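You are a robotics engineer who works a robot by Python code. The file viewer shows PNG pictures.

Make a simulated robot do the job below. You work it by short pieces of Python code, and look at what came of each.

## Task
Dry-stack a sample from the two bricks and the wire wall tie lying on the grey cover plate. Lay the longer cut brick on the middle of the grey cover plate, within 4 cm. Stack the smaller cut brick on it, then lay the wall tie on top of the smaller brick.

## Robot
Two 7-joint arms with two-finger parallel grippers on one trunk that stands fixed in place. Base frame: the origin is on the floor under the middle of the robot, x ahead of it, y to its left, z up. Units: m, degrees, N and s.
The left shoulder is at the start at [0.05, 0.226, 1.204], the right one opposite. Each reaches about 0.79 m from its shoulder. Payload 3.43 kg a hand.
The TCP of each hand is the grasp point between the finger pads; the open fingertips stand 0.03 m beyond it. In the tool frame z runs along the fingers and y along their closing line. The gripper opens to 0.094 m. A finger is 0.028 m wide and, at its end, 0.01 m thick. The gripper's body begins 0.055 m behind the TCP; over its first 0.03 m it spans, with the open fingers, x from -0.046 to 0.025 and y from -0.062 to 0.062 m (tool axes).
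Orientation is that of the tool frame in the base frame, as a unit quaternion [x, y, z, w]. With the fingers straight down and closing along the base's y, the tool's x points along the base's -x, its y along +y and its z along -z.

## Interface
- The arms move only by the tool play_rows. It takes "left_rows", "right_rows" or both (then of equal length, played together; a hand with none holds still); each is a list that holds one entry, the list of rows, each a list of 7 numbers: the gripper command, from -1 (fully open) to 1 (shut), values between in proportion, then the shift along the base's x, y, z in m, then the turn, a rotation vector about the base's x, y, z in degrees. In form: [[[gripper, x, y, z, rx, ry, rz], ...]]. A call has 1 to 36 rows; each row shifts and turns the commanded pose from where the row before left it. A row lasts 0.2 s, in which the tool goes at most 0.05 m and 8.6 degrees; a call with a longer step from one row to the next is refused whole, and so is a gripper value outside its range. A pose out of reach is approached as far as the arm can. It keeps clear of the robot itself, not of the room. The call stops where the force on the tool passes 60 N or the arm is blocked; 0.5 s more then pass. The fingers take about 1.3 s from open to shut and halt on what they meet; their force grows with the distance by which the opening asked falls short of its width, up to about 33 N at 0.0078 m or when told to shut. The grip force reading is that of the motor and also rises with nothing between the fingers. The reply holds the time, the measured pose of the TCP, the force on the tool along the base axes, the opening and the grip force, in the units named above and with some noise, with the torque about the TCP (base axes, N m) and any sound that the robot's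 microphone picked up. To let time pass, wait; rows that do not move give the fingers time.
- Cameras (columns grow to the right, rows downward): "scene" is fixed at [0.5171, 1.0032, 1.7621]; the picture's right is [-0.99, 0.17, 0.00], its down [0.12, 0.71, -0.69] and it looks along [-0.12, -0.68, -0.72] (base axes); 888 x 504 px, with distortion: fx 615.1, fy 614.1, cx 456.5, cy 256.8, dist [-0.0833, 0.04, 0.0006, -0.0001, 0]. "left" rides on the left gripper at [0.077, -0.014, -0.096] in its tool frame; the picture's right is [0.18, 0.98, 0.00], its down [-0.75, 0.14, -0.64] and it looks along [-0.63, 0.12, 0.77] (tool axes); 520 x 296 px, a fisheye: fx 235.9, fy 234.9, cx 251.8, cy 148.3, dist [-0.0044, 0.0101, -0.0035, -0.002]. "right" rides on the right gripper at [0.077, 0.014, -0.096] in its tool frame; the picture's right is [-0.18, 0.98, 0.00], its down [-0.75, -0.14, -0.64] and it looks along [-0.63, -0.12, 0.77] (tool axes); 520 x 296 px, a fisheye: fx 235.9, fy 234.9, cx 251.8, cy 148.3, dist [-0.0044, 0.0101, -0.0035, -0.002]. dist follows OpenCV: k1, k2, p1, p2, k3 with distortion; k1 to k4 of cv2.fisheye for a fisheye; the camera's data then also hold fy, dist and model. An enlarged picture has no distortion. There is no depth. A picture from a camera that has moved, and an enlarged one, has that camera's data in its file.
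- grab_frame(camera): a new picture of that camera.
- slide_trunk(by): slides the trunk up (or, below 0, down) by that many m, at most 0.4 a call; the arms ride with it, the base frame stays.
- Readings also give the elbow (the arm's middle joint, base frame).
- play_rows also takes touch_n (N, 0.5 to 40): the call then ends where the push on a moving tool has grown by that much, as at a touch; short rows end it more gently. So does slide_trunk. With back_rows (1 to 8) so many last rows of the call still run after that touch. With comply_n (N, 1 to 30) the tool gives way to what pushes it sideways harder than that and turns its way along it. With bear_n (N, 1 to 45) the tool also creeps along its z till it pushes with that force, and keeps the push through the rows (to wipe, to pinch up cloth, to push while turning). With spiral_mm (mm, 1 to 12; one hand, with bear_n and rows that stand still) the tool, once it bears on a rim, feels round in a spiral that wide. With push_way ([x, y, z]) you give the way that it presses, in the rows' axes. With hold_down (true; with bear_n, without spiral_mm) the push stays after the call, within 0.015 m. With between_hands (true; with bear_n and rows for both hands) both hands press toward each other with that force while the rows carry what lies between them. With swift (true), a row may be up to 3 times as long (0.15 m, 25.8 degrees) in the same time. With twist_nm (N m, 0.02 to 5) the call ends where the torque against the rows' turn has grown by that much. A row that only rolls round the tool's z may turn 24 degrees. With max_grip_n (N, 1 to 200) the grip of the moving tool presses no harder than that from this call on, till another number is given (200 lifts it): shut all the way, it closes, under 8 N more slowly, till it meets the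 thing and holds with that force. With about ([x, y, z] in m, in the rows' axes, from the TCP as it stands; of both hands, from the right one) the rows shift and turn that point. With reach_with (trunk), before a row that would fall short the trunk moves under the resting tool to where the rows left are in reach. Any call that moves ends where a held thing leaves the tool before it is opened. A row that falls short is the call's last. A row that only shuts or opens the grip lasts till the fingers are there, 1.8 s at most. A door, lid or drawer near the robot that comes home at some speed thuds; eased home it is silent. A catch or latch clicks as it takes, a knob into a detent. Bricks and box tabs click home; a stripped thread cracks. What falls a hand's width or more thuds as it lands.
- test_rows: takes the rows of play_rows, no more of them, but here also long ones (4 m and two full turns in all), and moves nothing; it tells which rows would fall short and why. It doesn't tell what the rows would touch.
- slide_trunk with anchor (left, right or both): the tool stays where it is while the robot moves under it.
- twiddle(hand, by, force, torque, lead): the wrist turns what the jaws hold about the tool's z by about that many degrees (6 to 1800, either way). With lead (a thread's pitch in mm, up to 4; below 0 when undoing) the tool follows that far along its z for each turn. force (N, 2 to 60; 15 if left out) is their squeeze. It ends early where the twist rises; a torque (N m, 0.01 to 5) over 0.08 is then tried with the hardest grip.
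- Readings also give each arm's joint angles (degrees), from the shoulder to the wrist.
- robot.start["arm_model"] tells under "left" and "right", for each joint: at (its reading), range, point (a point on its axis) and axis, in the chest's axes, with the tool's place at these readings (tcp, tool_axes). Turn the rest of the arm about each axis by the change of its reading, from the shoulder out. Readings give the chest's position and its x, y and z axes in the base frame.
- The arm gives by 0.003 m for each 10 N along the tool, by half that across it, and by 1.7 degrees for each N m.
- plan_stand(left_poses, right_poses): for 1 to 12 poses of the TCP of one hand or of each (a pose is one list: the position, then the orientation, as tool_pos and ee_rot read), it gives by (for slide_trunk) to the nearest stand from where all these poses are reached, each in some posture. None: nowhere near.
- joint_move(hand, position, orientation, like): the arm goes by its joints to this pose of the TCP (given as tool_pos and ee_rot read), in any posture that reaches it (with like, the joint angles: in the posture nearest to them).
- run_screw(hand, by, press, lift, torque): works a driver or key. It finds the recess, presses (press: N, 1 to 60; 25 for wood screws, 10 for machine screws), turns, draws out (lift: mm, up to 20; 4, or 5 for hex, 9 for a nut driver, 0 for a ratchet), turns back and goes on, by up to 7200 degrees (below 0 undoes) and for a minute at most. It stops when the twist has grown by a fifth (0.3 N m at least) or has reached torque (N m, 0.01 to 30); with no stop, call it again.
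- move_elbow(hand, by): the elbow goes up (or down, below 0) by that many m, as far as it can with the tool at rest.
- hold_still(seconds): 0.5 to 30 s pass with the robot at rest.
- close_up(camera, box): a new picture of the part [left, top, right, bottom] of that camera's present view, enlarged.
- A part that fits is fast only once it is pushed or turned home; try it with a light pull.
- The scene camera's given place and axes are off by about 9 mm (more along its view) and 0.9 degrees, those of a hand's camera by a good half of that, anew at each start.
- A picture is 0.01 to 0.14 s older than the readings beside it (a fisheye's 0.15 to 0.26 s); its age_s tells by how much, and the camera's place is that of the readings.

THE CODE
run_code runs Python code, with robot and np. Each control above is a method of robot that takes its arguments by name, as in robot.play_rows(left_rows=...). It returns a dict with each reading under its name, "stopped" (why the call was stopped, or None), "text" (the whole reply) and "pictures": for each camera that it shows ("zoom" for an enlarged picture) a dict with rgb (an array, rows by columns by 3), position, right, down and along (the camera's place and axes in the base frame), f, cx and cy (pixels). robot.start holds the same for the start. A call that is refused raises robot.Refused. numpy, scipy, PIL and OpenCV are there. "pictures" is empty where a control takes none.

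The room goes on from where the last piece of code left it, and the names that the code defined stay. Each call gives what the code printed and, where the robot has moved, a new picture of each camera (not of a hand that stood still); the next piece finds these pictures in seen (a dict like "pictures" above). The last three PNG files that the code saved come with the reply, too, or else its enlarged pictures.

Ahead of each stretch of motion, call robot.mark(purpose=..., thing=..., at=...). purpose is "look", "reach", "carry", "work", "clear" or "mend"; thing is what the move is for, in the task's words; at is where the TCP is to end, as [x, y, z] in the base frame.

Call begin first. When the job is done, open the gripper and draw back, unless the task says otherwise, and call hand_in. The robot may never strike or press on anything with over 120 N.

Request:
begin()

```text
The code runs in /workdir/runs/start0.
clock: 0.0
left_tool_pos: [0.2219, 0.2676, 1.2904]
left_ee_rot: [-0.001, 1.0, 0.0, 0.0]
left_wrist_force: [0.1, 0.4, 0.5]
left_wrist_torque: [0.01, -0.02, 0.01]
left_grip_width: 0.0941
left_grasp_force: 0.0
left_joint angles: [13.3, 125.7, 35.1, 121.5, -32.1, 104.5, -132.8]
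left_elbow: [0.023, 0.4645, 1.3888]
right_tool_pos: [0.2826, 0.0316, 1.2902]
right_ee_rot: [0.0, 1.0, 0.001, 0.0]
right_wrist_force: [0.4, -0.4, -0.4]
right_wrist_torque: [-0.03, -0.02, 0.0]
right_grip_width: 0.094
right_grasp_force: 0.1
right_joint angles: [132.7, 9.2, -81.7, 92.3, -46.4, 100.6, -89.2]
right_elbow: [0.2728, -0.2554, 1.4118]
trunk travel left (down, up): [-0.232, 0.035]
chest position: [-0.0009, -0.0002, 1.2035]
chest axes: [[1.0, -0.0004, 0.0], [0.0004, 1.0, 0.0], [0.0, 0.0, 1.0]]
at 0 s; pictures: scene, right, left
```

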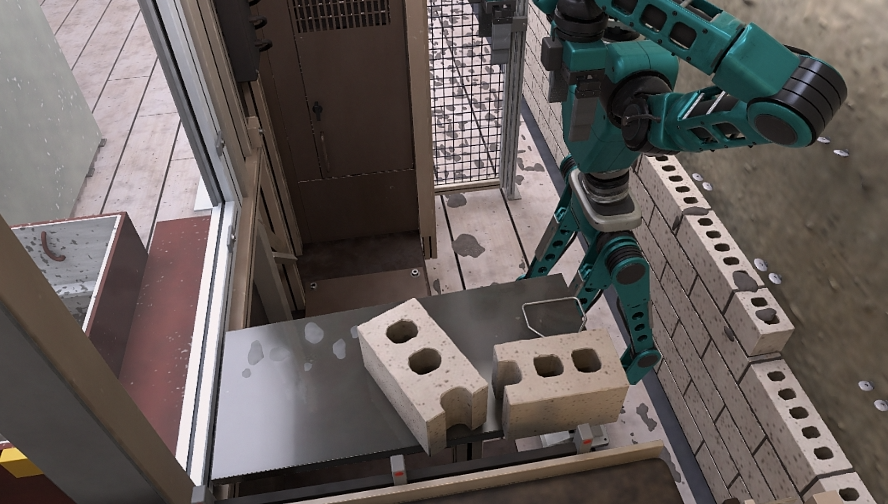

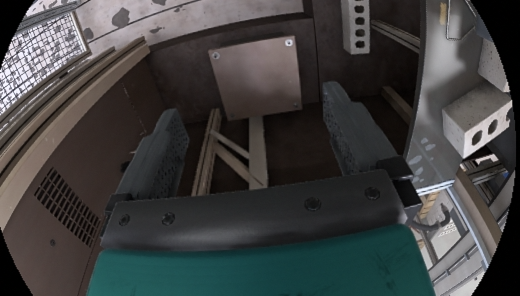

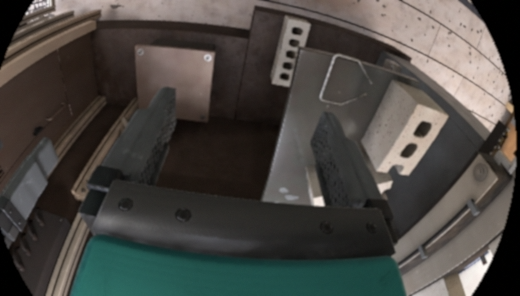

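```python
import json
print(robot.start.keys())
for k,v in robot.start['pictures'].items():
    print(k,{a:(b if a!='rgb' else b.shape) for a,b in v.items()})
print(robot.start['arm_model'])
z=robot.close_up(camera='scene',box=[330,260,660,480])
print(z['text'])
print({a:(b if a!='rgb' else b.shape) for a,b in z['pictures']['zoom'].items()})
```

```text
dict_keys(['stopped', 'text', 'clock', 'left_tool_pos', 'left_ee_rot', 'left_wrist_force', 'left_wrist_torque', 'left_grip_width', 'left_grasp_force', 'left_joint angles', 'left_elbow', 'right_tool_pos', 'right_ee_rot', 'right_wrist_force', 'right_wrist_torque', 'right_grip_width', 'right_grasp_force', 'right_joint angles', 'right_elbow', 'trunk travel left (down, up)', 'chest position', 'chest axes', 'pictures', 'arm_model'])
scene {'position': array([0.5171, 1.0032, 1.7621]), 'right': array([-0.986 ,  0.1669,  0.    ]), 'down': array([ 0.1203,  0.7103, -0.6935]), 'along': array([-0.1158, -0.6838, -0.7205]), 'f': 615.1, 'cx': 456.5, 'cy': 256.8, 'fy': 614.1, 'dist': array([-0.0833,  0.04  ,  0.0006, -0.0001,  0.    ]), 'model': 'radial', 'age_s': 0.096, 'rgb': (504, 888, 3)}
right {'position': array([0.2043, 0.0481, 1.3858]), 'right': array([0.1866, 0.9825, 0.0014]), 'down': array([ 0.753 , -0.1439,  0.6422]), 'along': array([ 0.6311, -0.1187, -0.7665]), 'f': 235.9, 'cx': 251.8, 'cy': 148.3, 'fy': 234.9, 'dist': array([-0.0044,  0.0101, -0.0035, -0.002 ]), 'model': 'fisheye', 'age_s': 0.221, 'rgb': (296, 520, 3)}
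left {'position': array([0.1446, 0.2541, 1.3866]), 'right': array([-1.831e-01,  9.831e-01, -8.000e-04]), 'down': array([0.7523, 0.1406, 0.6436]), 'along': array([ 0.6329,  0.1172, -0.7653]), 'f': 235.9, 'cx': 251.8, 'cy': 148.3, 'fy': 234.9, 'dist': array([-0.0044,  0.0101, -0.0035, -0.002 ]), 'model': 'fisheye', 'age_s': 0.162, 'rgb': (296, 520, 3)}
{'left': {'at': [13.3, 125.67, 35.11, 121.5, -32.1, 104.54, -132.76], 'range': [[-66.0, 170.0], [-23.0, 147.0], [-147.0, 147.0], [2.0, 144.0], [-164.0, 164.0], [-115.0, 115.0], [-172.0, 172.0]], 'point': [[0.05, 0.1612, 0.0], [0.05, 0.2256, 0.0], [0.0378, 0.2997, 0.0517], [0.023, 0.4657, 0.1853], [0.0897, 0.4092, 0.2253], [0.2211, 0.2672, 0.2757], [0.2212, 0.2672, 0.2207]], 'axis': [[0.0, -1.0, 0.0], [0.9732, 0.0, 0.2301], [0.1342, -0.8123, -0.5675], [0.7126, 0.4771, -0.5144], [-0.6572, 0.7104, -0.2517], [0.734, 0.6791, 0.0], [-0.0004, 0.0004, 1.0]], 'slides': [False, False, False, False, False, False, False], 'tcp': [0.2212, 0.2671, 0.0857], 'tool_axes': [[-1.0, -0.0002, -0.0004], [-0.0002, 1.0, -0.0004], [0.0004, -0.0004, -1.0]]}, 'right': {'at': [132.73, 9.17, -81.66, 92.34, -46.41, 100.58, -89.25], 'range': [[-66.0, 170.0], [-23.0, 147.0], [-147.0, 147.0], [2.0, 144.0], [-164.0, 164.0], [-115.0, 115.0], [-172.0, 172.0]], 'point': [[0.05, -0.1612, 0.0], [0.05, -0.2256, 0.0], [0.1161, -0.2401, 0.0611], [0.2706, -0.2545, 0.2078], [0.284, -0.1644, 0.2388], [0.2816, 0.032, 0.276], [0.2816, 0.0321, 0.221]], 'axis': [[0.0, -1.0, 0.0], [0.6786, 0.0, -0.7345], [0.7252, -0.1593, 0.6699], [-0.6884, -0.1431, 0.7111], [-0.0122, 0.9825, 0.186], [-0.9999, -0.0122, -0.0009], [0.0009, 0.0025, -1.0]], 'slides': [False, False, False, False, False, False, False], 'tcp': [0.2817, 0.0324, 0.086], 'tool_axes': [[-1.0, 0.0009, -0.0009], [0.0009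, 1.0, 0.0025], [0.0009, 0.0025, -1.0]]}}
2.25 times; it has an f, cx and cy of its own
{'position': array([0.5171, 1.0032, 1.7621]), 'right': array([-0.986 ,  0.1669,  0.    ]), 'down': array([ 0.1203,  0.7103, -0.6935]), 'along': array([-0.1158, -0.6838, -0.7205]), 'f': 1383.3, 'cx': 355.0, 'cy': -7.2, 'age_s': 0.096, 'rgb': (505, 888, 3)}
at 0 s; pictures: 002_zoom.png
```

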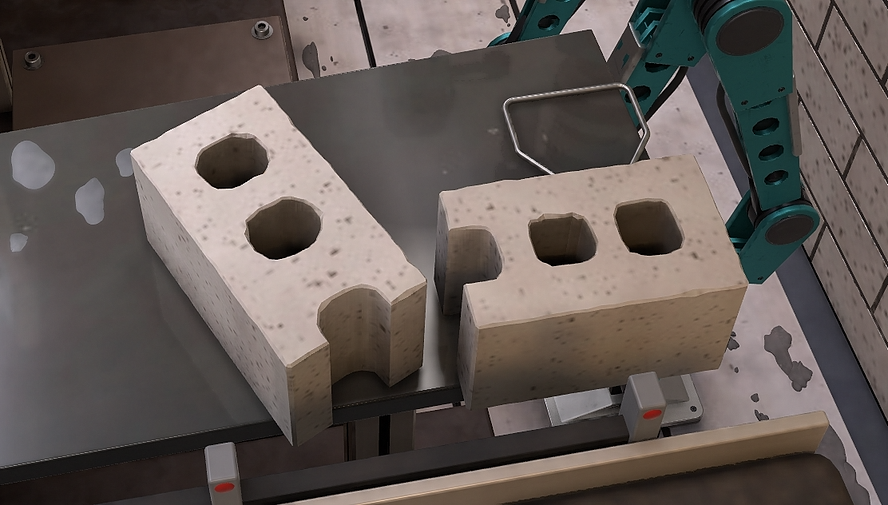

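```python
from PIL import Image
import cv2
P={}
def zoom(cam,box,name):
    z=robot.close_up(camera=cam,box=box)
    p=z['pictures']['zoom']; P[name]=p
    Image.fromarray(p['rgb']).save(name+'.png')
    print(name,{a:(b if a!='rgb' else b.shape) for a,b in p.items()})
    return p
P['s0']=z['pictures']['zoom']
for k in ['scene','left','right']: P[k+'0']=robot.start['pictures'][k]
zoom('left',[260,30,480,220],'l0')
zoom('right',[390,0,520,200],'r0')
zoom('scene',[190,260,640,504],'s1')
```

```text
l0 {'position': array([0.1446, 0.2541, 1.3866]), 'right': array([-1.831e-01,  9.831e-01, -8.000e-04]), 'down': array([0.7523, 0.1406, 0.6436]), 'along': array([ 0.6329,  0.1172, -0.7653]), 'f': 311.0, 'cx': -11.0, 'cy': 322.8, 'age_s': 0.162, 'rgb': (520, 520, 3)}
r0 {'position': array([0.2043, 0.0481, 1.3858]), 'right': array([0.1866, 0.9825, 0.0014]), 'down': array([ 0.753 , -0.1439,  0.6422]), 'along': array([ 0.6311, -0.1187, -0.7665]), 'f': 121.2, 'cx': 259.8, 'cy': 259.8, 'age_s': 0.221, 'rgb': (520, 520, 3)}
s1 {'position': array([0.5171, 1.0032, 1.7621]), 'right': array([-0.986 ,  0.1669,  0.    ]), 'down': array([ 0.1203,  0.7103, -0.6935]), 'along': array([-0.1158, -0.6838, -0.7205]), 'f': 1186.8, 'cx': 527.0, 'cy': 4.4, 'age_s': 0.096, 'rgb': (505, 888, 3)}
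at 0 s; pictures: l0.png, r0.png, s1.png
```

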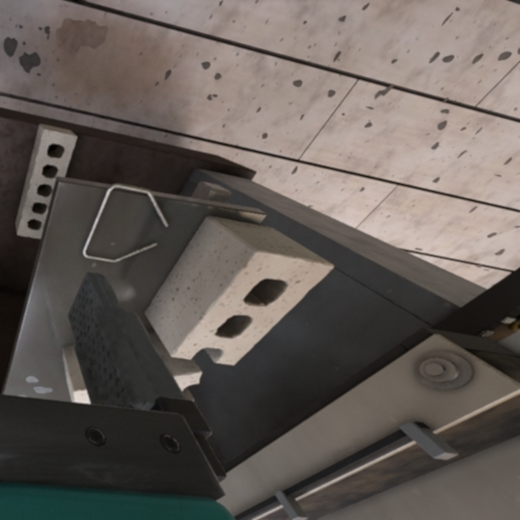

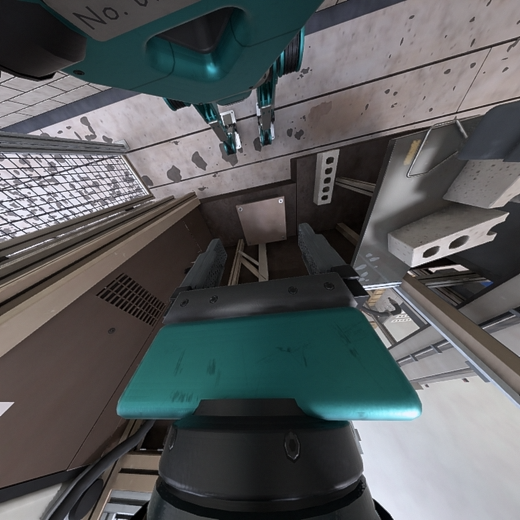

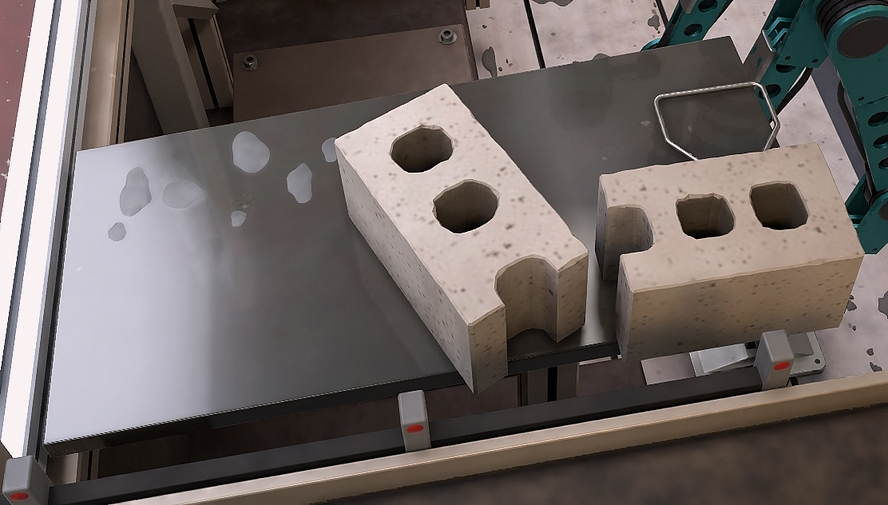

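```python
zoom('left',[290,35,390,125],'l1')
zoom('left',[350,70,460,190],'l2')
zoom('right',[435,75,515,165],'r1')
```

```text
l1 {'position': array([0.1446, 0.2541, 1.3866]), 'right': array([-1.831e-01,  9.831e-01, -8.000e-04]), 'down': array([0.7523, 0.1406, 0.6436]), 'along': array([ 0.6329,  0.1172, -0.7653]), 'f': 916.1, 'cx': -150.5, 'cy': 581.9, 'age_s': 0.162, 'rgb': (520, 520, 3)}
l2 {'position': array([0.1446, 0.2541, 1.3866]), 'right': array([-1.831e-01,  9.831e-01, -8.000e-04]), 'down': array([0.7523, 0.1406, 0.6436]), 'along': array([ 0.6329,  0.1172, -0.7653]), 'f': 614.9, 'cx': -272.8, 'cy': 333.3, 'age_s': 0.162, 'rgb': (520, 520, 3)}
r1 {'position': array([0.2043, 0.0481, 1.3858]), 'right': array([0.1866, 0.9825, 0.0014]), 'down': array([ 0.753 , -0.1439,  0.6422]), 'along': array([ 0.6311, -0.1187, -0.7665]), 'f': 228.5, 'cx': 29.8, 'cy': 489.9, 'age_s': 0.221, 'rgb': (520, 520, 3)}
at 0 s; pictures: l1.png, l2.png, r1.png
```

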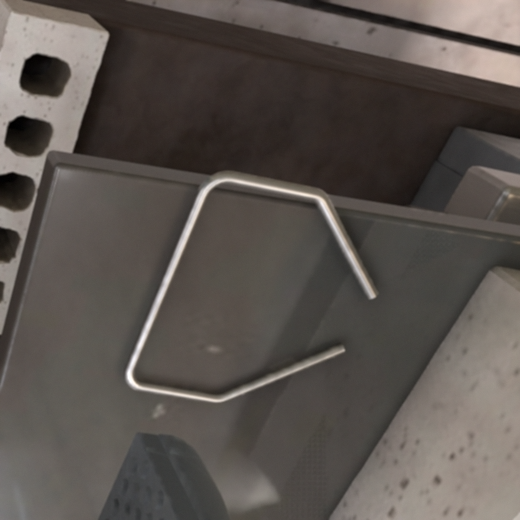

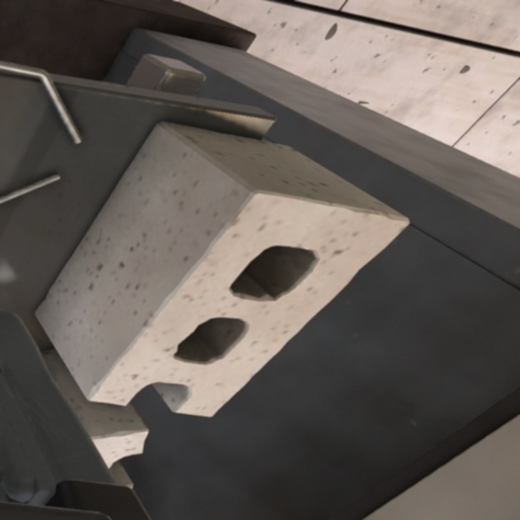

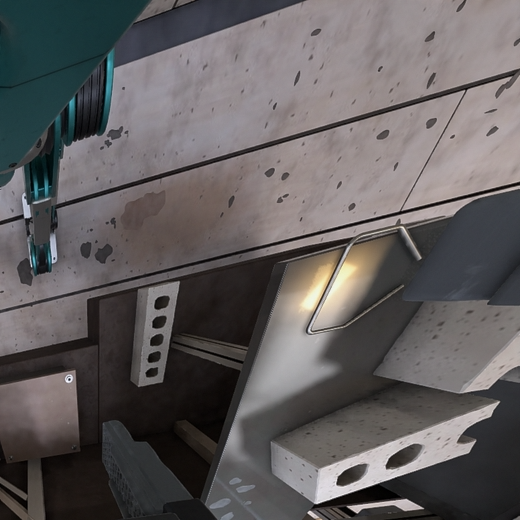

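```python
zoom('scene',[345,290,505,465],'sA')
zoom('scene',[480,320,640,445],'sB')
zoom('scene',[500,265,610,345],'sT')
```

```text
sA {'position': array([0.5171, 1.0032, 1.7621]), 'right': array([-0.986 ,  0.1669,  0.    ]), 'down': array([ 0.1203,  0.7103, -0.6935]), 'along': array([-0.1158, -0.6838, -0.7205]), 'f': 1748.0, 'cx': 534.5, 'cy': -94.7, 'age_s': 0.096, 'rgb': (505, 888, 3)}
sB {'position': array([0.5171, 1.0032, 1.7621]), 'right': array([-0.986 ,  0.1669,  0.    ]), 'down': array([ 0.1203,  0.7103, -0.6935]), 'along': array([-0.1158, -0.6838, -0.7205]), 'f': 2429.6, 'cx': 30.0, 'cy': -250.4, 'age_s': 0.096, 'rgb': (505, 888, 3)}
sT {'position': array([0.5171, 1.0032, 1.7621]), 'right': array([-0.986 ,  0.1669,  0.    ]), 'down': array([ 0.1203,  0.7103, -0.6935]), 'along': array([-0.1158, -0.6838, -0.7205]), 'f': 3847.1, 'cx': -175.3, 'cy': -51.6, 'age_s': 0.096, 'rgb': (505, 888, 3)}
at 0 s; pictures: sA.png, sB.png, sT.png
```

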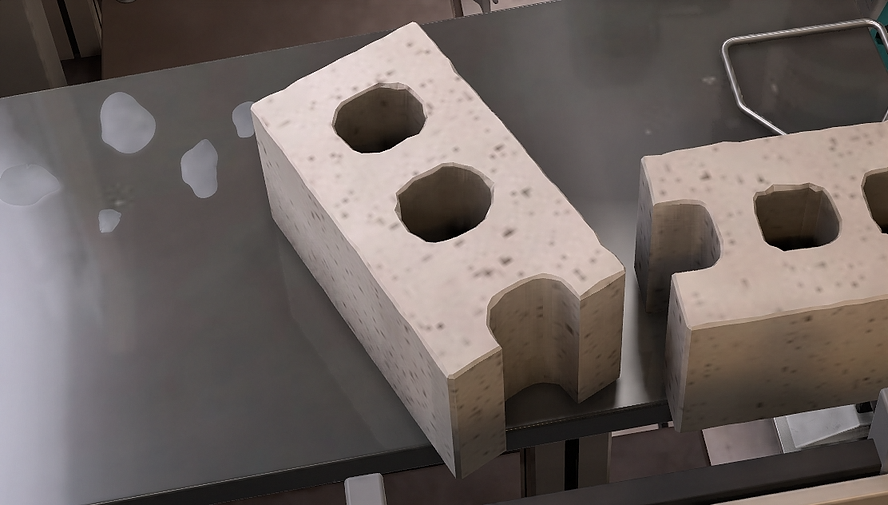

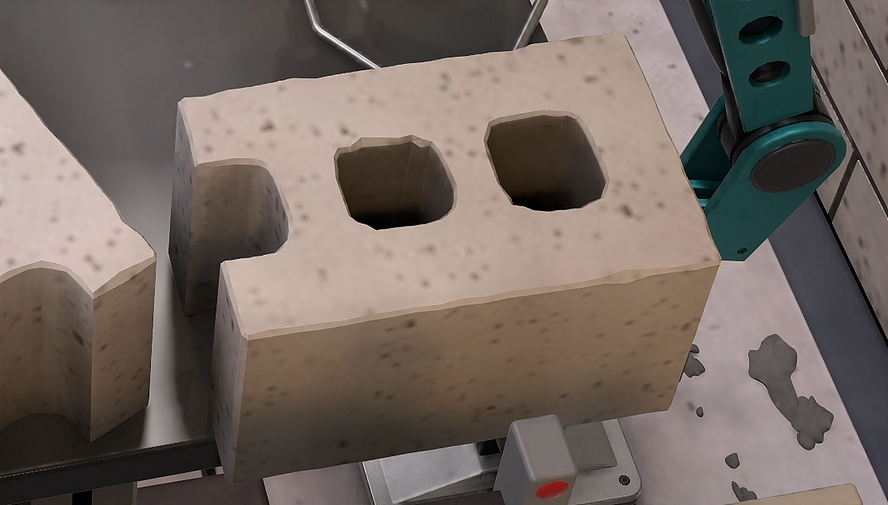

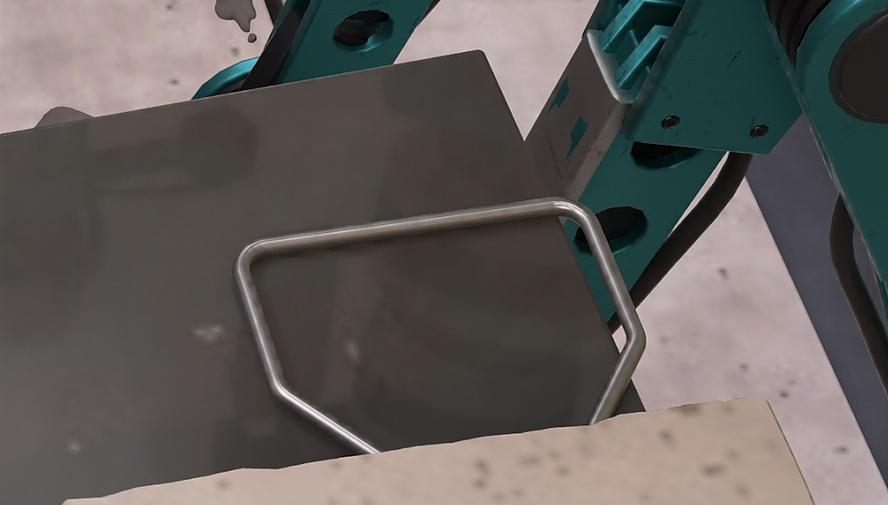

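```python
from scipy.spatial.transform import Rotation as Rot
from scipy.optimize import least_squares
np.set_printoptions(precision=4,suppress=True,linewidth=160)
def ray(p,u,v):
    if p.get('model')=='fisheye':
        K=np.array([[p['f'],0,p['cx']],[0,p['fy'],p['cy']],[0,0,1]])
        x,y=cv2.fisheye.undistortPoints(np.array([[[u,v]]],float),K,np.array(p['dist'],float))[0,0]
    elif p.get('model')=='radial':
        K=np.array([[p['f'],0,p['cx']],[0,p['fy'],p['cy']],[0,0,1]])
        x,y=cv2.undistortPoints(np.array([[[u,v]]],float),K,np.array(p['dist'],float))[0,0]
    else:
        x=(u-p['cx'])/p['f']; y=(v-p['cy'])/p['f']
    d=p['right']*x+p['down']*y+p['along']
    return np.array(p['position']),d/np.linalg.norm(d)
def tri(obs):
    A=np.zeros((3,3));b=np.zeros(3);rs=[]
    for n,u,v in obs:
        o,d=ray(P[n],u,v);M=np.eye(3)-np.outer(d,d);A+=M;b+=M@o;rs.append((o,M))
    X=np.linalg.solve(A,b)
    return X,[round(float(np.linalg.norm(M@(X-o))),4) for o,M in rs]
def onz(n,u,v,z):
    o,d=ray(P[n],u,v);return o+d*(z-o[2])/d[2]
OBS={
'pl_nr':[('sT',481,51),('l1',54,157),('r1',285,262)],
't1':[('sT',245,252),('l1',131,381),('r1',310,331)],
't2':[('sT',572,208),('l1',214,181),('r1',353,240)],
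't3':[('sT',637,342),('l1',321,196),('r1',402,229)],
't4':[('sT',280,391),('l1',219,398),('r1',343,326)],
'B1':[('sB',624,34),('l2',252,192)],
'B2':[('sB',720,262),('l2',409,221)],
'B3':[('sB',244,338),('l2',213,416)],
'B4':[('sB',180,101),('l2',88,400),('r1',462,393)],
'B4b':[('sB',169,255),('l2',36,313),('r1',374,374)],
'A1':[('sA',413,22),('r1',318,467)],
'A2':[('sA',251,105),('r1',315,503)],
'A2b':[('sA',272,217),('r1',272,472)],
'A4':[('sA',624,268),('r1',499,402)],
'A3':[('sA',451,379),('r1',469,453)],
}
for k,o in OBS.items(): print(k,*tri(o))
```

```text
pl_nr [0.2298 0.3515 1.0059] [0.0004, 0.0018, 0.0016]
t1 [0.3106 0.4138 1.0134] [0.0006, 0.0032, 0.0028]
t2 [0.2247 0.4132 1.0121] [0.0002, 0.0024, 0.0023]
t3 [0.2232 0.4577 1.0132] [0.0012, 0.0013, 0.0002]
t4 [0.3125 0.4566 1.0115] [0.0006, 0.0028, 0.0024]
B1 [0.2371 0.5421 1.1028] [0.002, 0.002]
B2 [0.2371 0.6332 1.1037] [0.0014, 0.0014]
B3 [0.3892 0.6344 1.1038] [0.0008, 0.0008]
B4 [0.3893 0.5434 1.1019] [0.0007, 0.0029, 0.0024]
B4b [0.3894 0.5444 1.0094] [0.0006, 0.0023, 0.0018]
A1 [0.4815 0.4428 1.0975] [0.0019, 0.0019]
A2 [0.5639 0.4819 1.0987] [0.0014, 0.0014]
A2b [0.5641 0.4828 1.0063] [0.0013, 0.0013]
A4 [0.4088 0.5993 1.1007] [0.0001, 0.0001]
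A3 [0.4907 0.6392 1.0998] [0.0001, 0.0001]
at 0 s; pictures: none, as the robot has not moved
```

```python
zoom('scene',[180,300,300,380],'sP1')
zoom('scene',[170,430,290,504],'sP2')
zoom('left',[380,100,520,296],'l3')
for uv in [(77,151),(45,443),(730,37),(620,340)]:
    print(onz('s1',*uv,1.008))
print(onz('l2',274,118,1.008))
```

```text
sP1 {'position': array([0.5171, 1.0032, 1.7621]), 'right': array([-0.986 ,  0.1669,  0.    ]), 'down': array([ 0.1203,  0.7103, -0.6935]), 'along': array([-0.1158, -0.6838, -0.7205]), 'f': 3782.7, 'cx': 1793.7, 'cy': -267.5, 'age_s': 0.096, 'rgb': (505, 888, 3)}
sP2 {'position': array([0.5171, 1.0032, 1.7621]), 'right': array([-0.986 ,  0.1669,  0.    ]), 'down': array([ 0.1203,  0.7103, -0.6935]), 'along': array([-0.1158, -0.6838, -0.7205]), 'f': 3943.5, 'cx': 1926.9, 'cy': -1125.0, 'age_s': 0.096, 'rgb': (505, 888, 3)}
l3 {'position': array([0.1446, 0.2541, 1.3866]), 'right': array([-0.1831,  0.9831, -0.0008]), 'down': array([0.7523, 0.1406, 0.6436]), 'along': array([ 0.6329,  0.1172, -0.7653]), 'f': 121.2, 'cx': 259.8, 'cy': 259.8, 'age_s': 0.162, 'rgb': (520, 520, 3)}
[0.7724 0.3864 1.008 ]
[0.7712 0.6256 1.008 ]
[0.2304 0.355  1.008 ]
[0.3863 0.6166 1.008 ]
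[0.2235 0.6139 1.008 ]
at 0 s; pictures: sP1.png, sP2.png, l3.png
```

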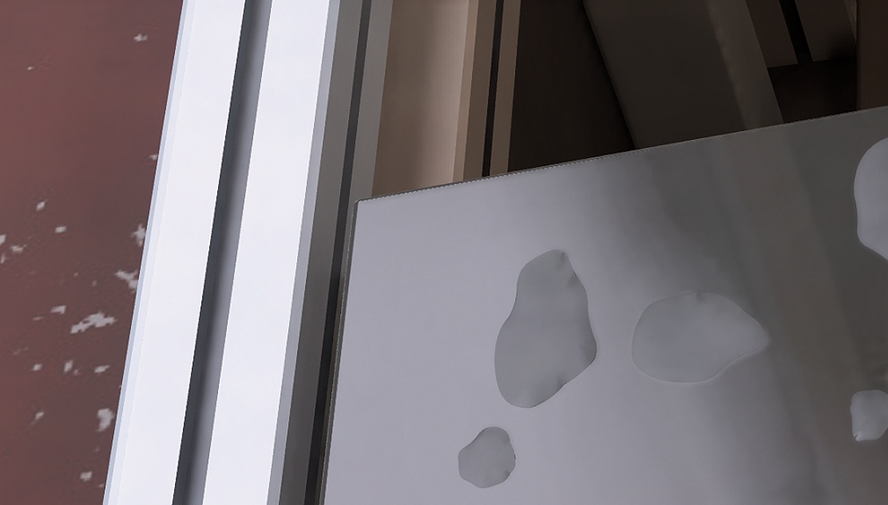

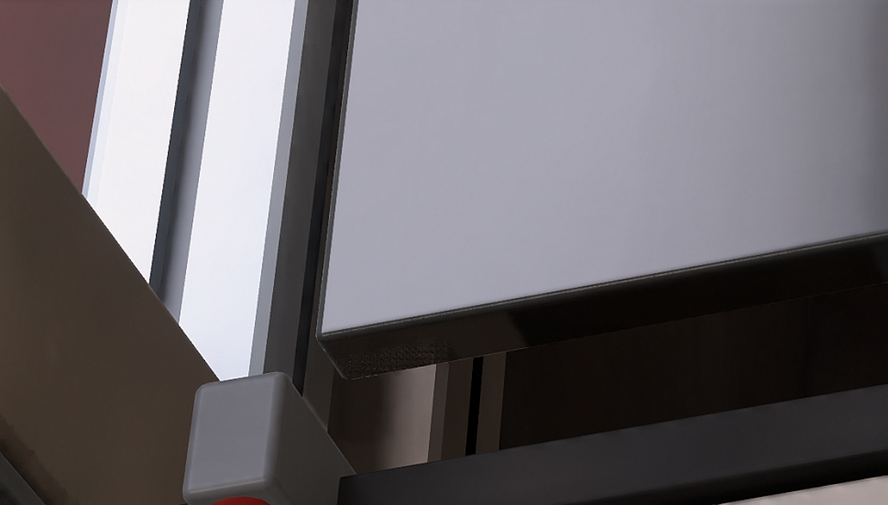

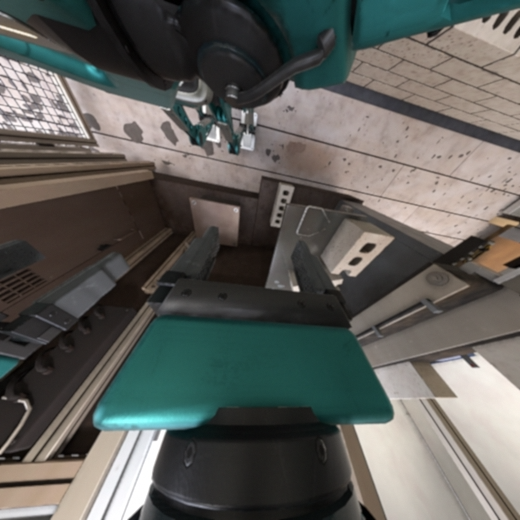

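```python
zoom('scene',[460,0,680,150],'sG')
zoom('left',[80,70,200,210],'lF1')
zoom('left',[290,95,410,225],'lF2')
```

```text
sG {'position': array([0.5171, 1.0032, 1.7621]), 'right': array([-0.986 ,  0.1669,  0.    ]), 'down': array([ 0.1203,  0.7103, -0.6935]), 'along': array([-0.1158, -0.6838, -0.7205]), 'f': 1987.9, 'cx': 68.3, 'cy': 851.3, 'age_s': 0.096, 'rgb': (505, 888, 3)}
lF1 {'position': array([0.1446, 0.2541, 1.3866]), 'right': array([-0.1831,  0.9831, -0.0008]), 'down': array([0.7523, 0.1406, 0.6436]), 'along': array([ 0.6329,  0.1172, -0.7653]), 'f': 683.2, 'cx': 656.5, 'cy': 293.3, 'age_s': 0.162, 'rgb': (520, 520, 3)}
lF2 {'position': array([0.1446, 0.2541, 1.3866]), 'right': array([-0.1831,  0.9831, -0.0008]), 'down': array([0.7523, 0.1406, 0.6436]), 'along': array([ 0.6329,  0.1172, -0.7653]), 'f': 766.1, 'cx': -121.1, 'cy': 209.8, 'age_s': 0.162, 'rgb': (520, 520, 3)}
at 0 s; pictures: sG.png, lF1.png, lF2.png
```

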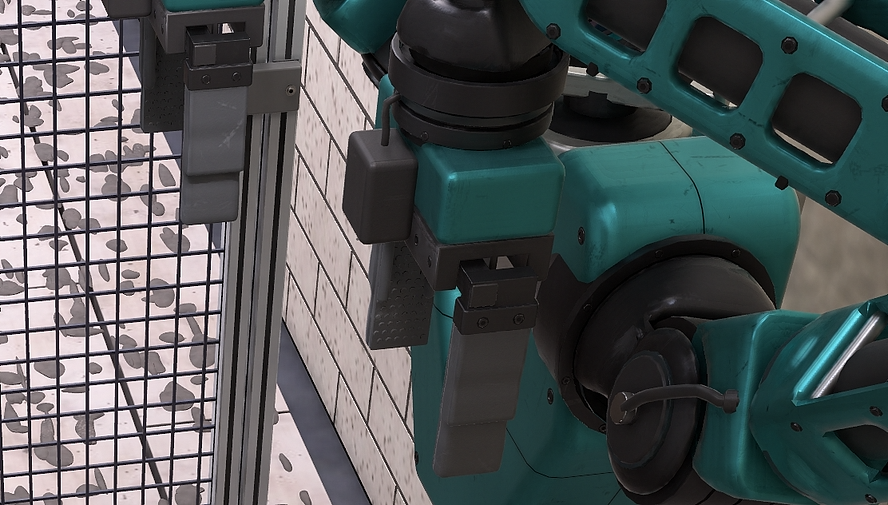

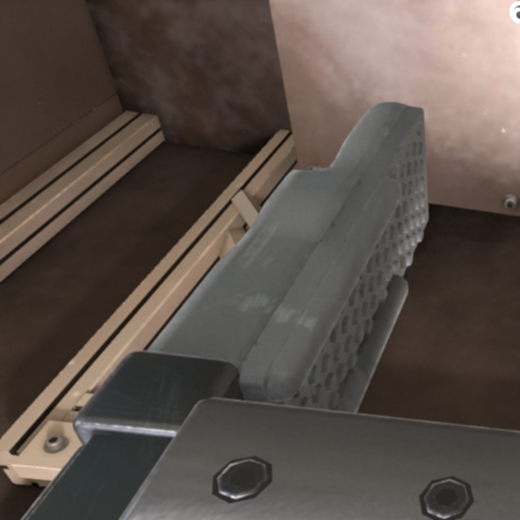

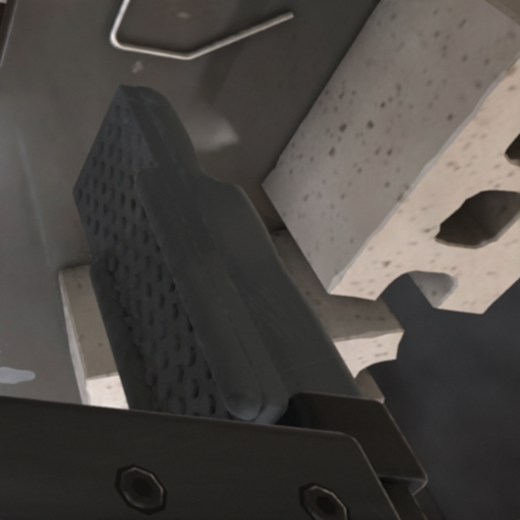

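```python
def proj(p,X):
    d=np.asarray(X)-p['position'];x=d@p['right'];y=d@p['down'];z=d@p['along']
    return np.array([p['cx']+p['f']*x/z,p['cy']+p['f']*y/z])
S=robot.start
TL=(np.array(S['left_tool_pos']),Rot.from_quat(S['left_ee_rot']))
TR=(np.array(S['right_tool_pos']),Rot.from_quat(S['right_ee_rot']))
for x in (.014,-.014):
    for y in (-.047,.047):
        X=TL[0]+TL[1].apply([x,y,.03]);XR=TR[0]+TR[1].apply([x,y,.03])
        print(x,y,proj(P['lF1' if y<0 else 'lF2'],X),proj(P['sG'],X),proj(P['sG'],XR),proj(P['r1'],X))
zoom('scene',[535,55,615,145],'sG2')
zoom('right',[130,95,200,175],'rF1')
zoom('right',[300,70,380,150],'rF2')
```

```text
0.014 -0.047 [427.6864  96.5062] [439.5969 328.6359] [205.5159 110.1757] [527.8586 189.3405]
0.014 0.047 [134.733   75.5853] [503.4246 442.7827] [244.6598 193.0403] [928.3198  91.7055]
-0.014 -0.047 [431.6155 215.3442] [381.8612 334.0822] [155.2833 114.1372] [448.4863 295.2035]
-0.014 0.047 [ 82.5592 190.3491] [441.6416 449.0665] [191.3773 197.5157] [754.4917 232.1607]
sG2 {'position': array([0.5171, 1.0032, 1.7621]), 'right': array([-0.986 ,  0.1669,  0.    ]), 'down': array([ 0.1203,  0.7103, -0.6935]), 'along': array([-0.1158, -0.6838, -0.7205]), 'f': 3352.0, 'cx': -208.9, 'cy': 1117.7, 'age_s': 0.096, 'rgb': (505, 888, 3)}
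rF1 {'position': array([0.2043, 0.0481, 1.3858]), 'right': array([0.1866, 0.9825, 0.0014]), 'down': array([ 0.753 , -0.1439,  0.6422]), 'along': array([ 0.6311, -0.1187, -0.7665]), 'f': 1367.5, 'cx': 808.6, 'cy': 348.3, 'age_s': 0.221, 'rgb': (520, 520, 3)}
rF2 {'position': array([0.2043, 0.0481, 1.3858]), 'right': array([0.1866, 0.9825, 0.0014]), 'down': array([ 0.753 , -0.1439,  0.6422]), 'along': array([ 0.6311, -0.1187, -0.7665]), 'f': 1225.0, 'cx': -254.1, 'cy': 492.1, 'age_s': 0.221, 'rgb': (520, 520, 3)}
at 0 s; pictures: sG2.png, rF1.png, rF2.png
```

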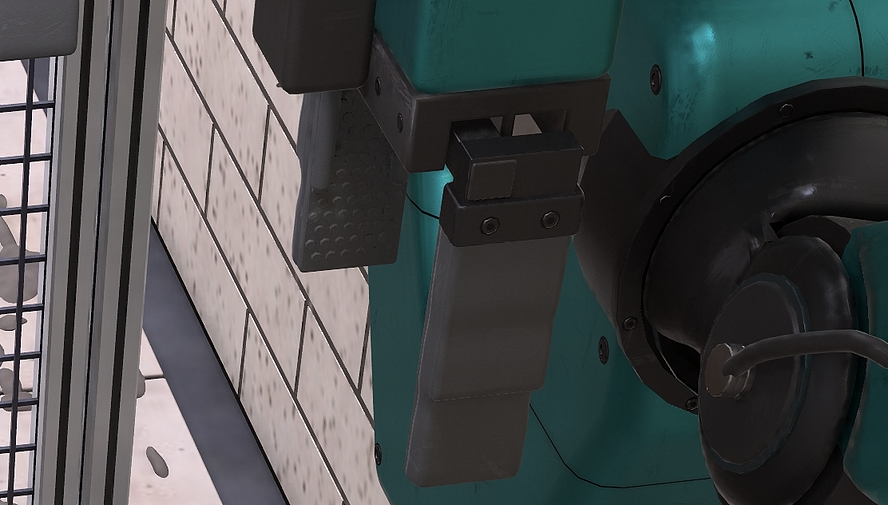

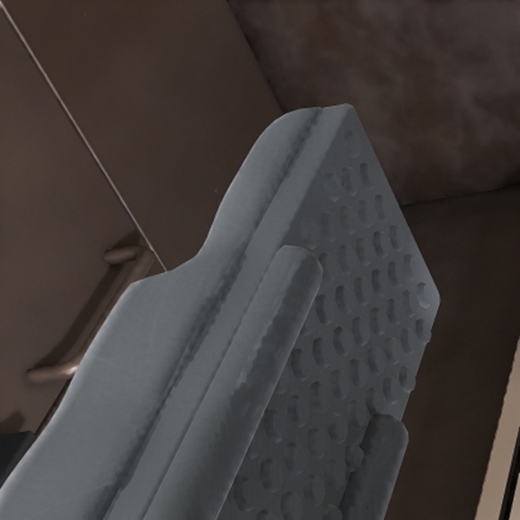

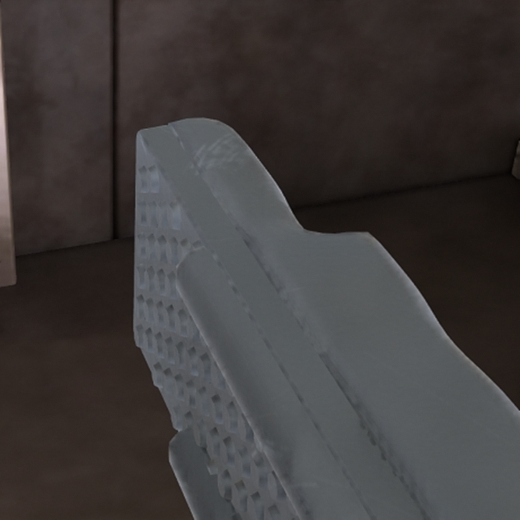

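```python
def camof(n): return {'s':0,'l':1,'r':2}[n[0]]
def corr(p,e):
    R=np.stack([p['right'],p['down'],p['along']],1)
    U,_,Vt=np.linalg.svd(R);R=U@Vt
    R2=R@Rot.from_rotvec(e[3:]).as_matrix()
    q=dict(p);q['position']=p['position']+R@e[:3];q['right'],q['down'],q['along']=R2.T
    return q
def boxpt(b,i,j,k):
    x,y,th,L,W,H,z0=b
    c,s=np.cos(th),np.sin(th)
    return np.array([x+c*i*L/2-s*j*W/2,y+s*i*L/2+c*j*W/2,z0+k*H])
# known points: (img,u,v,hand pose,tool point)
KN=[('lF1',423,107,TL,(1,-1)),('lF1',428,215,TL,(-1,-1)),('lF2',121,84,TL,(1,1)),('lF2',72,192,TL,(-1,1)),
    ('rF1',350,102,TR,(1,-1)),('rF1',441,297,TR,(-1,-1)),('rF2',136,130,TR,(1,1)),('rF2',134,342,TR,(-1,1)),
    ('sG2',298,272,TL,(-1,-1)),('sG2',396,263,TL,(1,-1)),('sG',142,133,TR,(-1,-1))]
KO=[('sG2',414,488,TL,(-1,1)),('sG2',518,477,TL,(1,1)),('sG',184,225,TR,(-1,1)),('sG',237,220,TR,(1,1))]
FREE={k:OBS[k] for k in ['pl_nr','t1','t2','t3','t4']}
FREE['bolt']=[('s0',262,29),('r1',69,378),('lF1',517,13)]
# box obs: A: i=+1 cut end ; j=+1 to left of the axis
BO=[('A',-1,1,1,'sA',413,21),('A',-1,1,1,'r1',318,467),('A',-1,-1,1,'sA',250,104),('A',-1,-1,1,'r1',315,504),
    ('A',-1,-1,0,'sA',272,218),('A',-1,-1,0,'r1',272,472),('A',-1,1,0,'r1',271,440),('A',1,1,1,'sA',625,267),('A',1,1,1,'r1',500,402),
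    ('A',1,-1,1,'sA',450,380),('A',1,-1,1,'r1',469,453),('A',1,-1,0,'sA',457,481),('A',1,1,0,'sA',620,377),
    ('B',-1,-1,1,'sB',625,32),('B',-1,-1,1,'l2',252,192),('B',-1,1,1,'sB',721,262),('B',-1,1,1,'l2',410,221),
    ('B',1,1,1,'sB',243,338),('B',1,1,1,'l2',213,417),('B',1,-1,1,'sB',178,99),('B',1,-1,1,'l2',88,400),('B',1,-1,1,'r1',462,393),
    ('B',1,-1,0,'sB',168,255),('B',1,-1,0,'l2',35,313),('B',1,-1,0,'r1',374,374),('B',-1,-1,0,'l2',160,122),('B',-1,1,0,'sB',668,410),('B',1,1,0,'sB',228,483)]
ZC={'pl_nr':0.0,'t1':.0025,'t2':.0025,'t3':.0025,'t4':.0025}
def solve():
    names=list(FREE)
    x0=np.concatenate([np.zeros(18),[1.008],[.486,.541,np.radians(115),.173,.09,.09],[.313,.588,0,.152,.09,.09],[.014,.03]]+[tri(FREE[k])[0] for k in names])
    def res(x):
        E=x[:18].reshape(3,6);z0=x[18];B={'A':np.r_[x[19:25],z0],'B':np.r_[x[25:31],z0]};hw,tz=x[31:33];F=x[33:].reshape(-1,3)
        C={}
        def cp(n):
            if n not in C: C[n]=corr(P[n],E[camof(n)])
            return C[n]
        r=[]
        for n,u,v,T,(a,b) in KN: r+=list((proj(cp(n),T[0]+T[1].apply([a*hw,b*.047,tz]))-[u,v])/3)
        for n,u,v,T,(a,b) in KO: r+=list((proj(cp(n),T[0]+T[1].apply([a*hw,b*.055,tz]))-[u,v])/4)
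        for k,X in zip(names,F):
            for n,u,v in FREE[k]: r+=list((proj(cp(n),X)-[u,v])/1.2)
            if k in ZC: r.append((X[2]-z0-ZC[k])/.001)
        for b,i,j,k,n,u,v in BO: r+=list((proj(cp(n),boxpt(B[b],i,j,k))-[u,v])/1.5)
        r+=list(E[0]/np.array([.005,.005,.009,.009,.009,.009]))
        for e in E[1:]: r+=list(e/np.array([.003,.003,.005,.005,.005,.005]))
        r+=[(hw-.014)/.0005,(tz-.03)/.001]
        return np.array(r)
    s=least_squares(res,x0,loss='soft_l1',x_scale=.01)
    x=s.x;sd=np.sqrt(np.diag(np.linalg.inv(s.jac.T@s.jac)))
    print('E',x[:18].reshape(3,6));print('z0',x[18],sd[18]);print('A',x[19:25],np.degrees(x[21]),sd[19:25]);print('B',x[25:31],np.degrees(x[27]),sd[25:31]);print(x[31:33])
    for k,X in zip(names,x[33:].reshape(-1,3)):print(k,X)
    print(np.round(s.fun,1))
    return x
X=solve();E=X[:18].reshape(3,6)
def C(n): return corr(P[n],E[camof(n)])
def onzc(n,u,v,z):
    o,d=ray(C(n),u,v);return o+d*(z-o[2])/d[2]
for a in [('sP1',356,200),('sP2',321,335),('sT',482,50),('l2',274,118),('s1',620,340)]: print(onzc(*a,X[18]))
```

```text
E [[ 0.0045 -0.0013  0.0104  0.0099  0.0003  0.0073]
 [ 0.0027 -0.0006 -0.0047 -0.0012 -0.0075 -0.0057]
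 [-0.0021  0.0039 -0.002   0.0037  0.0051  0.0013]]
z0 1.0189508622450882 0.0020458883100912912
A [0.4814 0.5347 2.0052 0.1716 0.09   0.0907] 114.89163266033604 [0.002  0.0023 0.0046 0.0013 0.0008 0.0012]
B [0.3091 0.5813 0.0034 0.1513 0.0895 0.0905] 0.19424481230191853 [0.0013 0.0024 0.0042 0.001  0.0008 0.001 ]
[0.0138 0.0303]
pl_nr [0.227  0.3478 1.0163]
t1 [0.3069 0.4091 1.0232]
t2 [0.2225 0.4088 1.0221]
t3 [0.22   0.4523 1.0218]
t4 [0.3089 0.4515 1.0217]
bolt [0.3644 0.1163 0.7957]
[  2.1  -0.6   1.7   0.7  -0.7  -0.1  -0.4   0.1   0.2  -0.2   0.1   1.2  -0.1   0.3  -0.6  -1.3   1.2   0.3   0.7   0.    0.   -0.5  -0.   -0.7  -0.   -0.8
  -0.5  -0.7  -0.5  -0.6  -0.1  -0.2  -0.1   0.2   0.7  -0.6  -2.6  -0.4   0.1   0.2  -1.5   0.1   0.6   1.8   0.    0.2  -0.5  -0.3   0.7   0.5   0.7  -0.5
  -0.    0.5  -0.2  -0.7  -2.    0.3  -0.1   0.1  -0.3  -0.4   0.9   0.1   0.2  75.6   1.6   0.3  -0.5 -52.6   2.9   0.4  -0.    1.2   1.2  -0.2   0.9   0.3
   0.2  -0.3  -0.8  -0.2   0.8  -0.4   0.1   0.4   1.6   0.1  -0.9  -0.3  -1.4  -0.1  -0.    0.4  -0.   -0.5  -0.2  -2.2   1.2   2.3  -0.    0.3  -0.8   1.1
   0.3   0.5   0.1  -1.7   0.7   0.6   0.6  -0.7   0.2  -1.1   0.2   0.7  -1.2   0.1   0.7  -1.    0.2  -0.6   0.1  -0.   -0.3  -0.2   0.6   0.9  -0.3   1.2
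   1.1   0.    0.8   0.9  -0.2  -0.9  -0.2  -1.5  -1.1  -0.7   1.3  -0.4   0.7   1.    0.3  -0.5   0.3]
[0.763  0.3782 1.019 ]
[0.7622 0.6159 1.019 ]
[0.2277 0.3499 1.019 ]
[0.2185 0.6024 1.019 ]
[0.3831 0.6093 1.019 ]
at 0 s; pictures: none, as the robot has not moved
```

```python
FREE['bolt']=[('r1',69,378),('lF1',517,13)]
X=solve();E=X[:18].reshape(3,6)
for a in [('sP1',356,200),('sP2',321,335),('sT',482,50),('l2',274,118),('s1',620,340)]: print(onzc(*a,X[18]))
def rect(n,c,th,z,w=.22,h=.13,s=4000,name=None):
    p=C(n);W=int(w*s);H=int(h*s)
    a,b=np.meshgrid((np.arange(W)-W/2)/s,-(np.arange(H)-H/2)/s)
    Xw=np.stack([c[0]+np.cos(th)*a-np.sin(th)*b,c[1]+np.sin(th)*a+np.cos(th)*b,np.full_like(a,z)],-1)
    uv=proj(p,Xw).astype(np.float32)
    im=cv2.remap(p['rgb'],uv[0],uv[1],cv2.INTER_CUBIC)
    ov=im.copy()
    for t in np.arange(-.3,.3,.01):
        col=(255,0,0) if abs(t)<1e-6 else (0,255,255)
        cv2.line(ov,(int(round(W/2+t*s)),0),(int(round(W/2+t*s)),H),col,1);cv2.line(ov,(0,int(round(H/2+t*s))),(W,int(round(H/2+t*s))),col,1)
    im=cv2.addWeighted(im,.75,ov,.25,0)
    if name: Image.fromarray(im).save(name)
    return im
rect('sA',X[19:21],X[21],X[18]+X[24],name='rA.png');rect('sB',X[25:27],X[27],X[18]+X[30],name='rB.png')
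```

```text
E [[ 0.0047  0.0008  0.0072  0.0113 -0.0005  0.0075]
 [ 0.002  -0.0007 -0.0034 -0.0006 -0.0029 -0.0016]
 [-0.0024  0.0038 -0.0022  0.0025  0.007   0.0023]]
z0 1.0191571550025198 0.0020410349209883973
A [0.4822 0.5366 2.0055 0.172  0.0901 0.091 ] 114.9056471909809 [0.0019 0.002  0.0044 0.0012 0.0008 0.0011]
B [0.3097 0.5832 0.0032 0.1514 0.0898 0.0904] 0.18172371351620056 [0.0013 0.0021 0.0041 0.001  0.0007 0.0009]
[0.0137 0.0302]
pl_nr [0.2273 0.3491 1.0166]
t1 [0.3073 0.4105 1.0234]
t2 [0.2228 0.4102 1.0223]
t3 [0.2204 0.4538 1.0219]
t4 [0.3093 0.453  1.0217]
bolt [0.4255 0.1423 0.5832]
[ 1.1 -0.6  0.8  1.  -0.2 -0.4 -0.1  0.1  0.2 -0.2  0.1  1.1 -0.1  0.3 -0.7 -1.6  1.   0.3  0.4  0.   0.2 -0.  -0.3 -1.1 -0.4 -1.2 -0.4 -0.5 -0.5 -0.4  0.2
 -0.1 -0.5  0.6  1.1 -0.6 -2.6 -0.2  0.2 -0.1 -0.9  0.2  0.6  1.7  0.1  0.3 -0.7 -0.2  1.   0.5  0.6 -0.5 -0.   0.4 -0.2 -0.5 -2.   0.3  0.   0.1 -0.5 -0.
  0.9  0.1  0.1  0.2  0.4 -0.  -0.1  0.3 -0.1  1.4  1.2 -0.3  0.8  0.3  0.2 -0.3 -0.6 -0.2  0.7 -0.3  0.1  0.4  1.4  0.  -0.9 -0.3 -1.7 -0.3 -0.1  0.5  0.
 -0.4 -0.1 -2.5  1.1  2.9 -0.1  0.1 -0.7  1.3 -0.1  0.4  0.  -1.2  0.5  0.5  0.4 -0.1  0.4 -1.4  0.2  0.7 -1.4  0.1  0.9 -1.1  0.2 -0.7  0.1 -0.  -0.2 -0.1
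  0.6  0.9  0.2  0.8  1.3 -0.1  0.8  0.7 -0.2 -0.7 -0.1 -0.6 -0.3 -0.8  1.3 -0.4  0.5  1.4  0.5 -0.5  0.2]
[0.7645 0.3795 1.0192]
[0.7634 0.6179 1.0192]
[0.228  0.3511 1.0192]
[0.219  0.6047 1.0192]
[0.3838 0.6113 1.0192]
at 0 s; pictures: rA.png, rB.png
```

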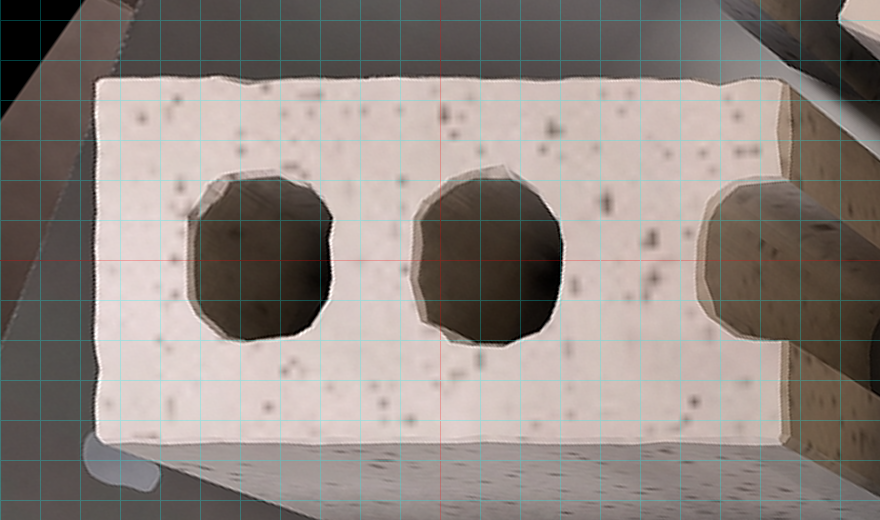

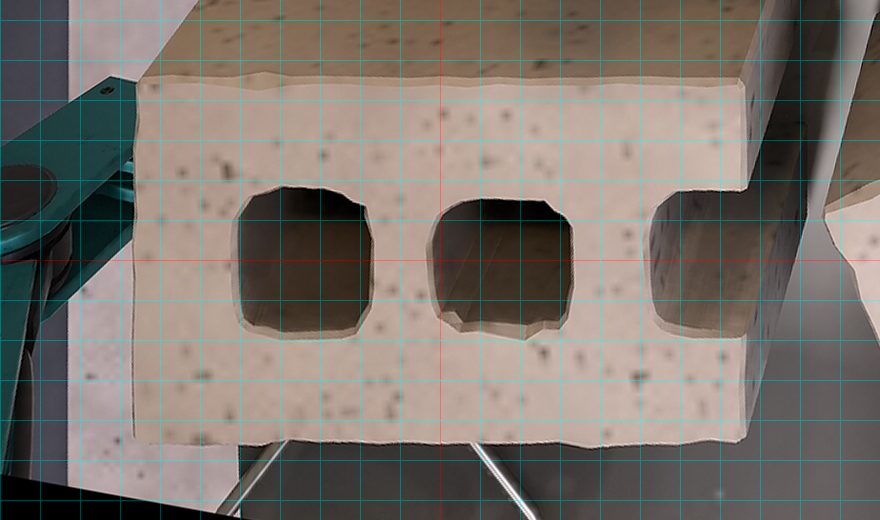

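```python
R0=Rot.from_quat([0,1,0,0])
def Ryaw(d): return Rot.from_euler('z',d,degrees=True)*R0
last=robot.start
def pose(): return np.array(last['left_tool_pos']),Rot.from_quat(last['left_ee_rot'])
def ease(n):
    t=np.linspace(0,1,n+1);return t*t*(3-2*t)
def bez(pts,s):
    pts=[np.array(p,float)[None]*np.ones((len(s),1)) for p in pts]
    while len(pts)>1: pts=[a*(1-s[:,None])+b*s[:,None] for a,b in zip(pts[:-1],pts[1:])]
    return pts[0]
def mkrows(path,rv,sr,g):
    n=len(path)-1;g=np.broadcast_to(g,(n,))
    rows=[[float(g[i])]+[float(v) for v in path[i+1]-path[i]]+[float(v) for v in rv*(sr[i+1]-sr[i])] for i in range(n)]
    a=np.array(rows);print('max step',np.linalg.norm(a[:,1:4],axis=1).max(),np.linalg.norm(a[:,4:],axis=1).max())
    return rows
def play(rows,**k):
    global last
    last=robot.play_rows(left_rows=[rows],**k)
    print('stopped',last['stopped'],{a:last[a] for a in last if a.startswith('left') or a in('clock','chest position','sound')})
    for l in last['text'].splitlines():
        if not l.startswith(('left_','right_','chest','trunk','clock')): print('  >',l)
    return last
p,R=pose()
hovA=np.array([.483,.535,1.155])
s=ease(22)
path=bez([p,p+(hovA-p)*[.5,.5,.1],hovA+[0,0,.07],hovA],s)
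rv=(Ryaw(114.9)*R.inv()).as_rotvec(degrees=True);print(rv)
rowsA=mkrows(path,rv,s,-1)
print(robot.test_rows(left_rows=[rowsA])['text'])
more=[[-1,*(hovA-p),*rv],[-1,0,0,-.07,0,0,0],[-1,0.01,-.045,.02,0,0,65],[-1,0,0,.08,0,0,0],[-1,-.185,.093,0,0,0,0],[-1,0,0,-.1,0,0,0],[-1,0,0,.12,0,0,0],[-1,.185,-.093,0,0,0,0],[-1,0,0,.08,0,0,0],[-1,-.228,-.08,0,0,0,0],[-1,0,0,-.235,0,0,0]]
print(robot.test_rows(left_rows=[[[float(v) for v in r] for r in more]])['text'])
```

```text
[  0.       0.     114.7854]
max step 0.03297779736072217 7.80471785677308
every row is in reach
every row is in reach
at 0 s; pictures: scene
```

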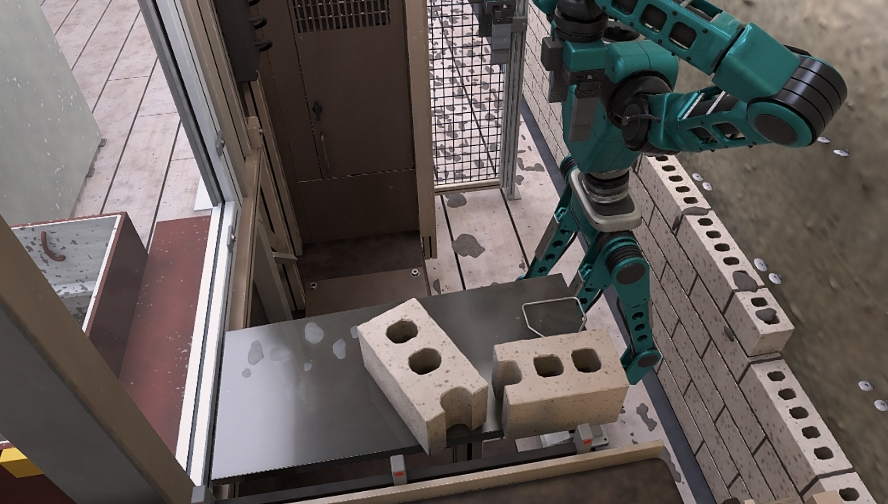

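```python
robot.mark(purpose='reach',thing='longer cut brick',at=[.483,.535,1.085])
play(rowsA)
TA=pose()
zoom('left',[80,70,200,210],'lA1')
zoom('left',[290,95,410,225],'lA2')
zoom('scene',[345,260,505,465],'sA2')
```

```text
stopped None {'clock': 4.7, 'left_tool_pos': [0.4813, 0.5355, 1.1544], 'left_ee_rot': [0.843, -0.538, 0.0, 0.001], 'left_wrist_force': [-0.3, -0.3, 0.5], 'left_wrist_torque': [0.0, 0.01, -0.03], 'left_grip_width': 0.0941, 'left_grasp_force': 0.1, 'left_joint angles': [-40.1, 134.4, 13.9, 54.4, -43.4, 85.0, -81.4], 'left_elbow': [0.2035, 0.4398, 1.3568], "left joints allow a turn about the tool's z of": [90.0, -260.0], 'chest position': [-0.0009, -0.0002, 1.2036]}
  > left joints allow a turn about the tool's z of: [90.0, -260.0]
lA1 {'position': array([0.5262, 0.4726, 1.2525]), 'right': array([-0.8144, -0.5803,  0.0031]), 'down': array([-0.4428,  0.6249,  0.643 ]), 'along': array([-0.3751,  0.5223, -0.7658]), 'f': 683.2, 'cx': 656.5, 'cy': 293.3, 'age_s': 0.174, 'rgb': (520, 520, 3)}
lA2 {'position': array([0.5262, 0.4726, 1.2525]), 'right': array([-0.8144, -0.5803,  0.0031]), 'down': array([-0.4428,  0.6249,  0.643 ]), 'along': array([-0.3751,  0.5223, -0.7658]), 'f': 766.1, 'cx': -121.1, 'cy': 209.8, 'age_s': 0.174, 'rgb': (520, 520, 3)}
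sA2 {'position': array([0.5171, 1.0032, 1.7621]), 'right': array([-0.986 ,  0.1669,  0.    ]), 'down': array([ 0.1203,  0.7103, -0.6935]), 'along': array([-0.1158, -0.6838, -0.7205]), 'f': 1494.7, 'cx': 521.4, 'cy': -7.8, 'age_s': 0.075, 'rgb': (505, 888, 3)}
at 5 s; pictures: scene, left, lA1.png, lA2.png, sA2.png
```

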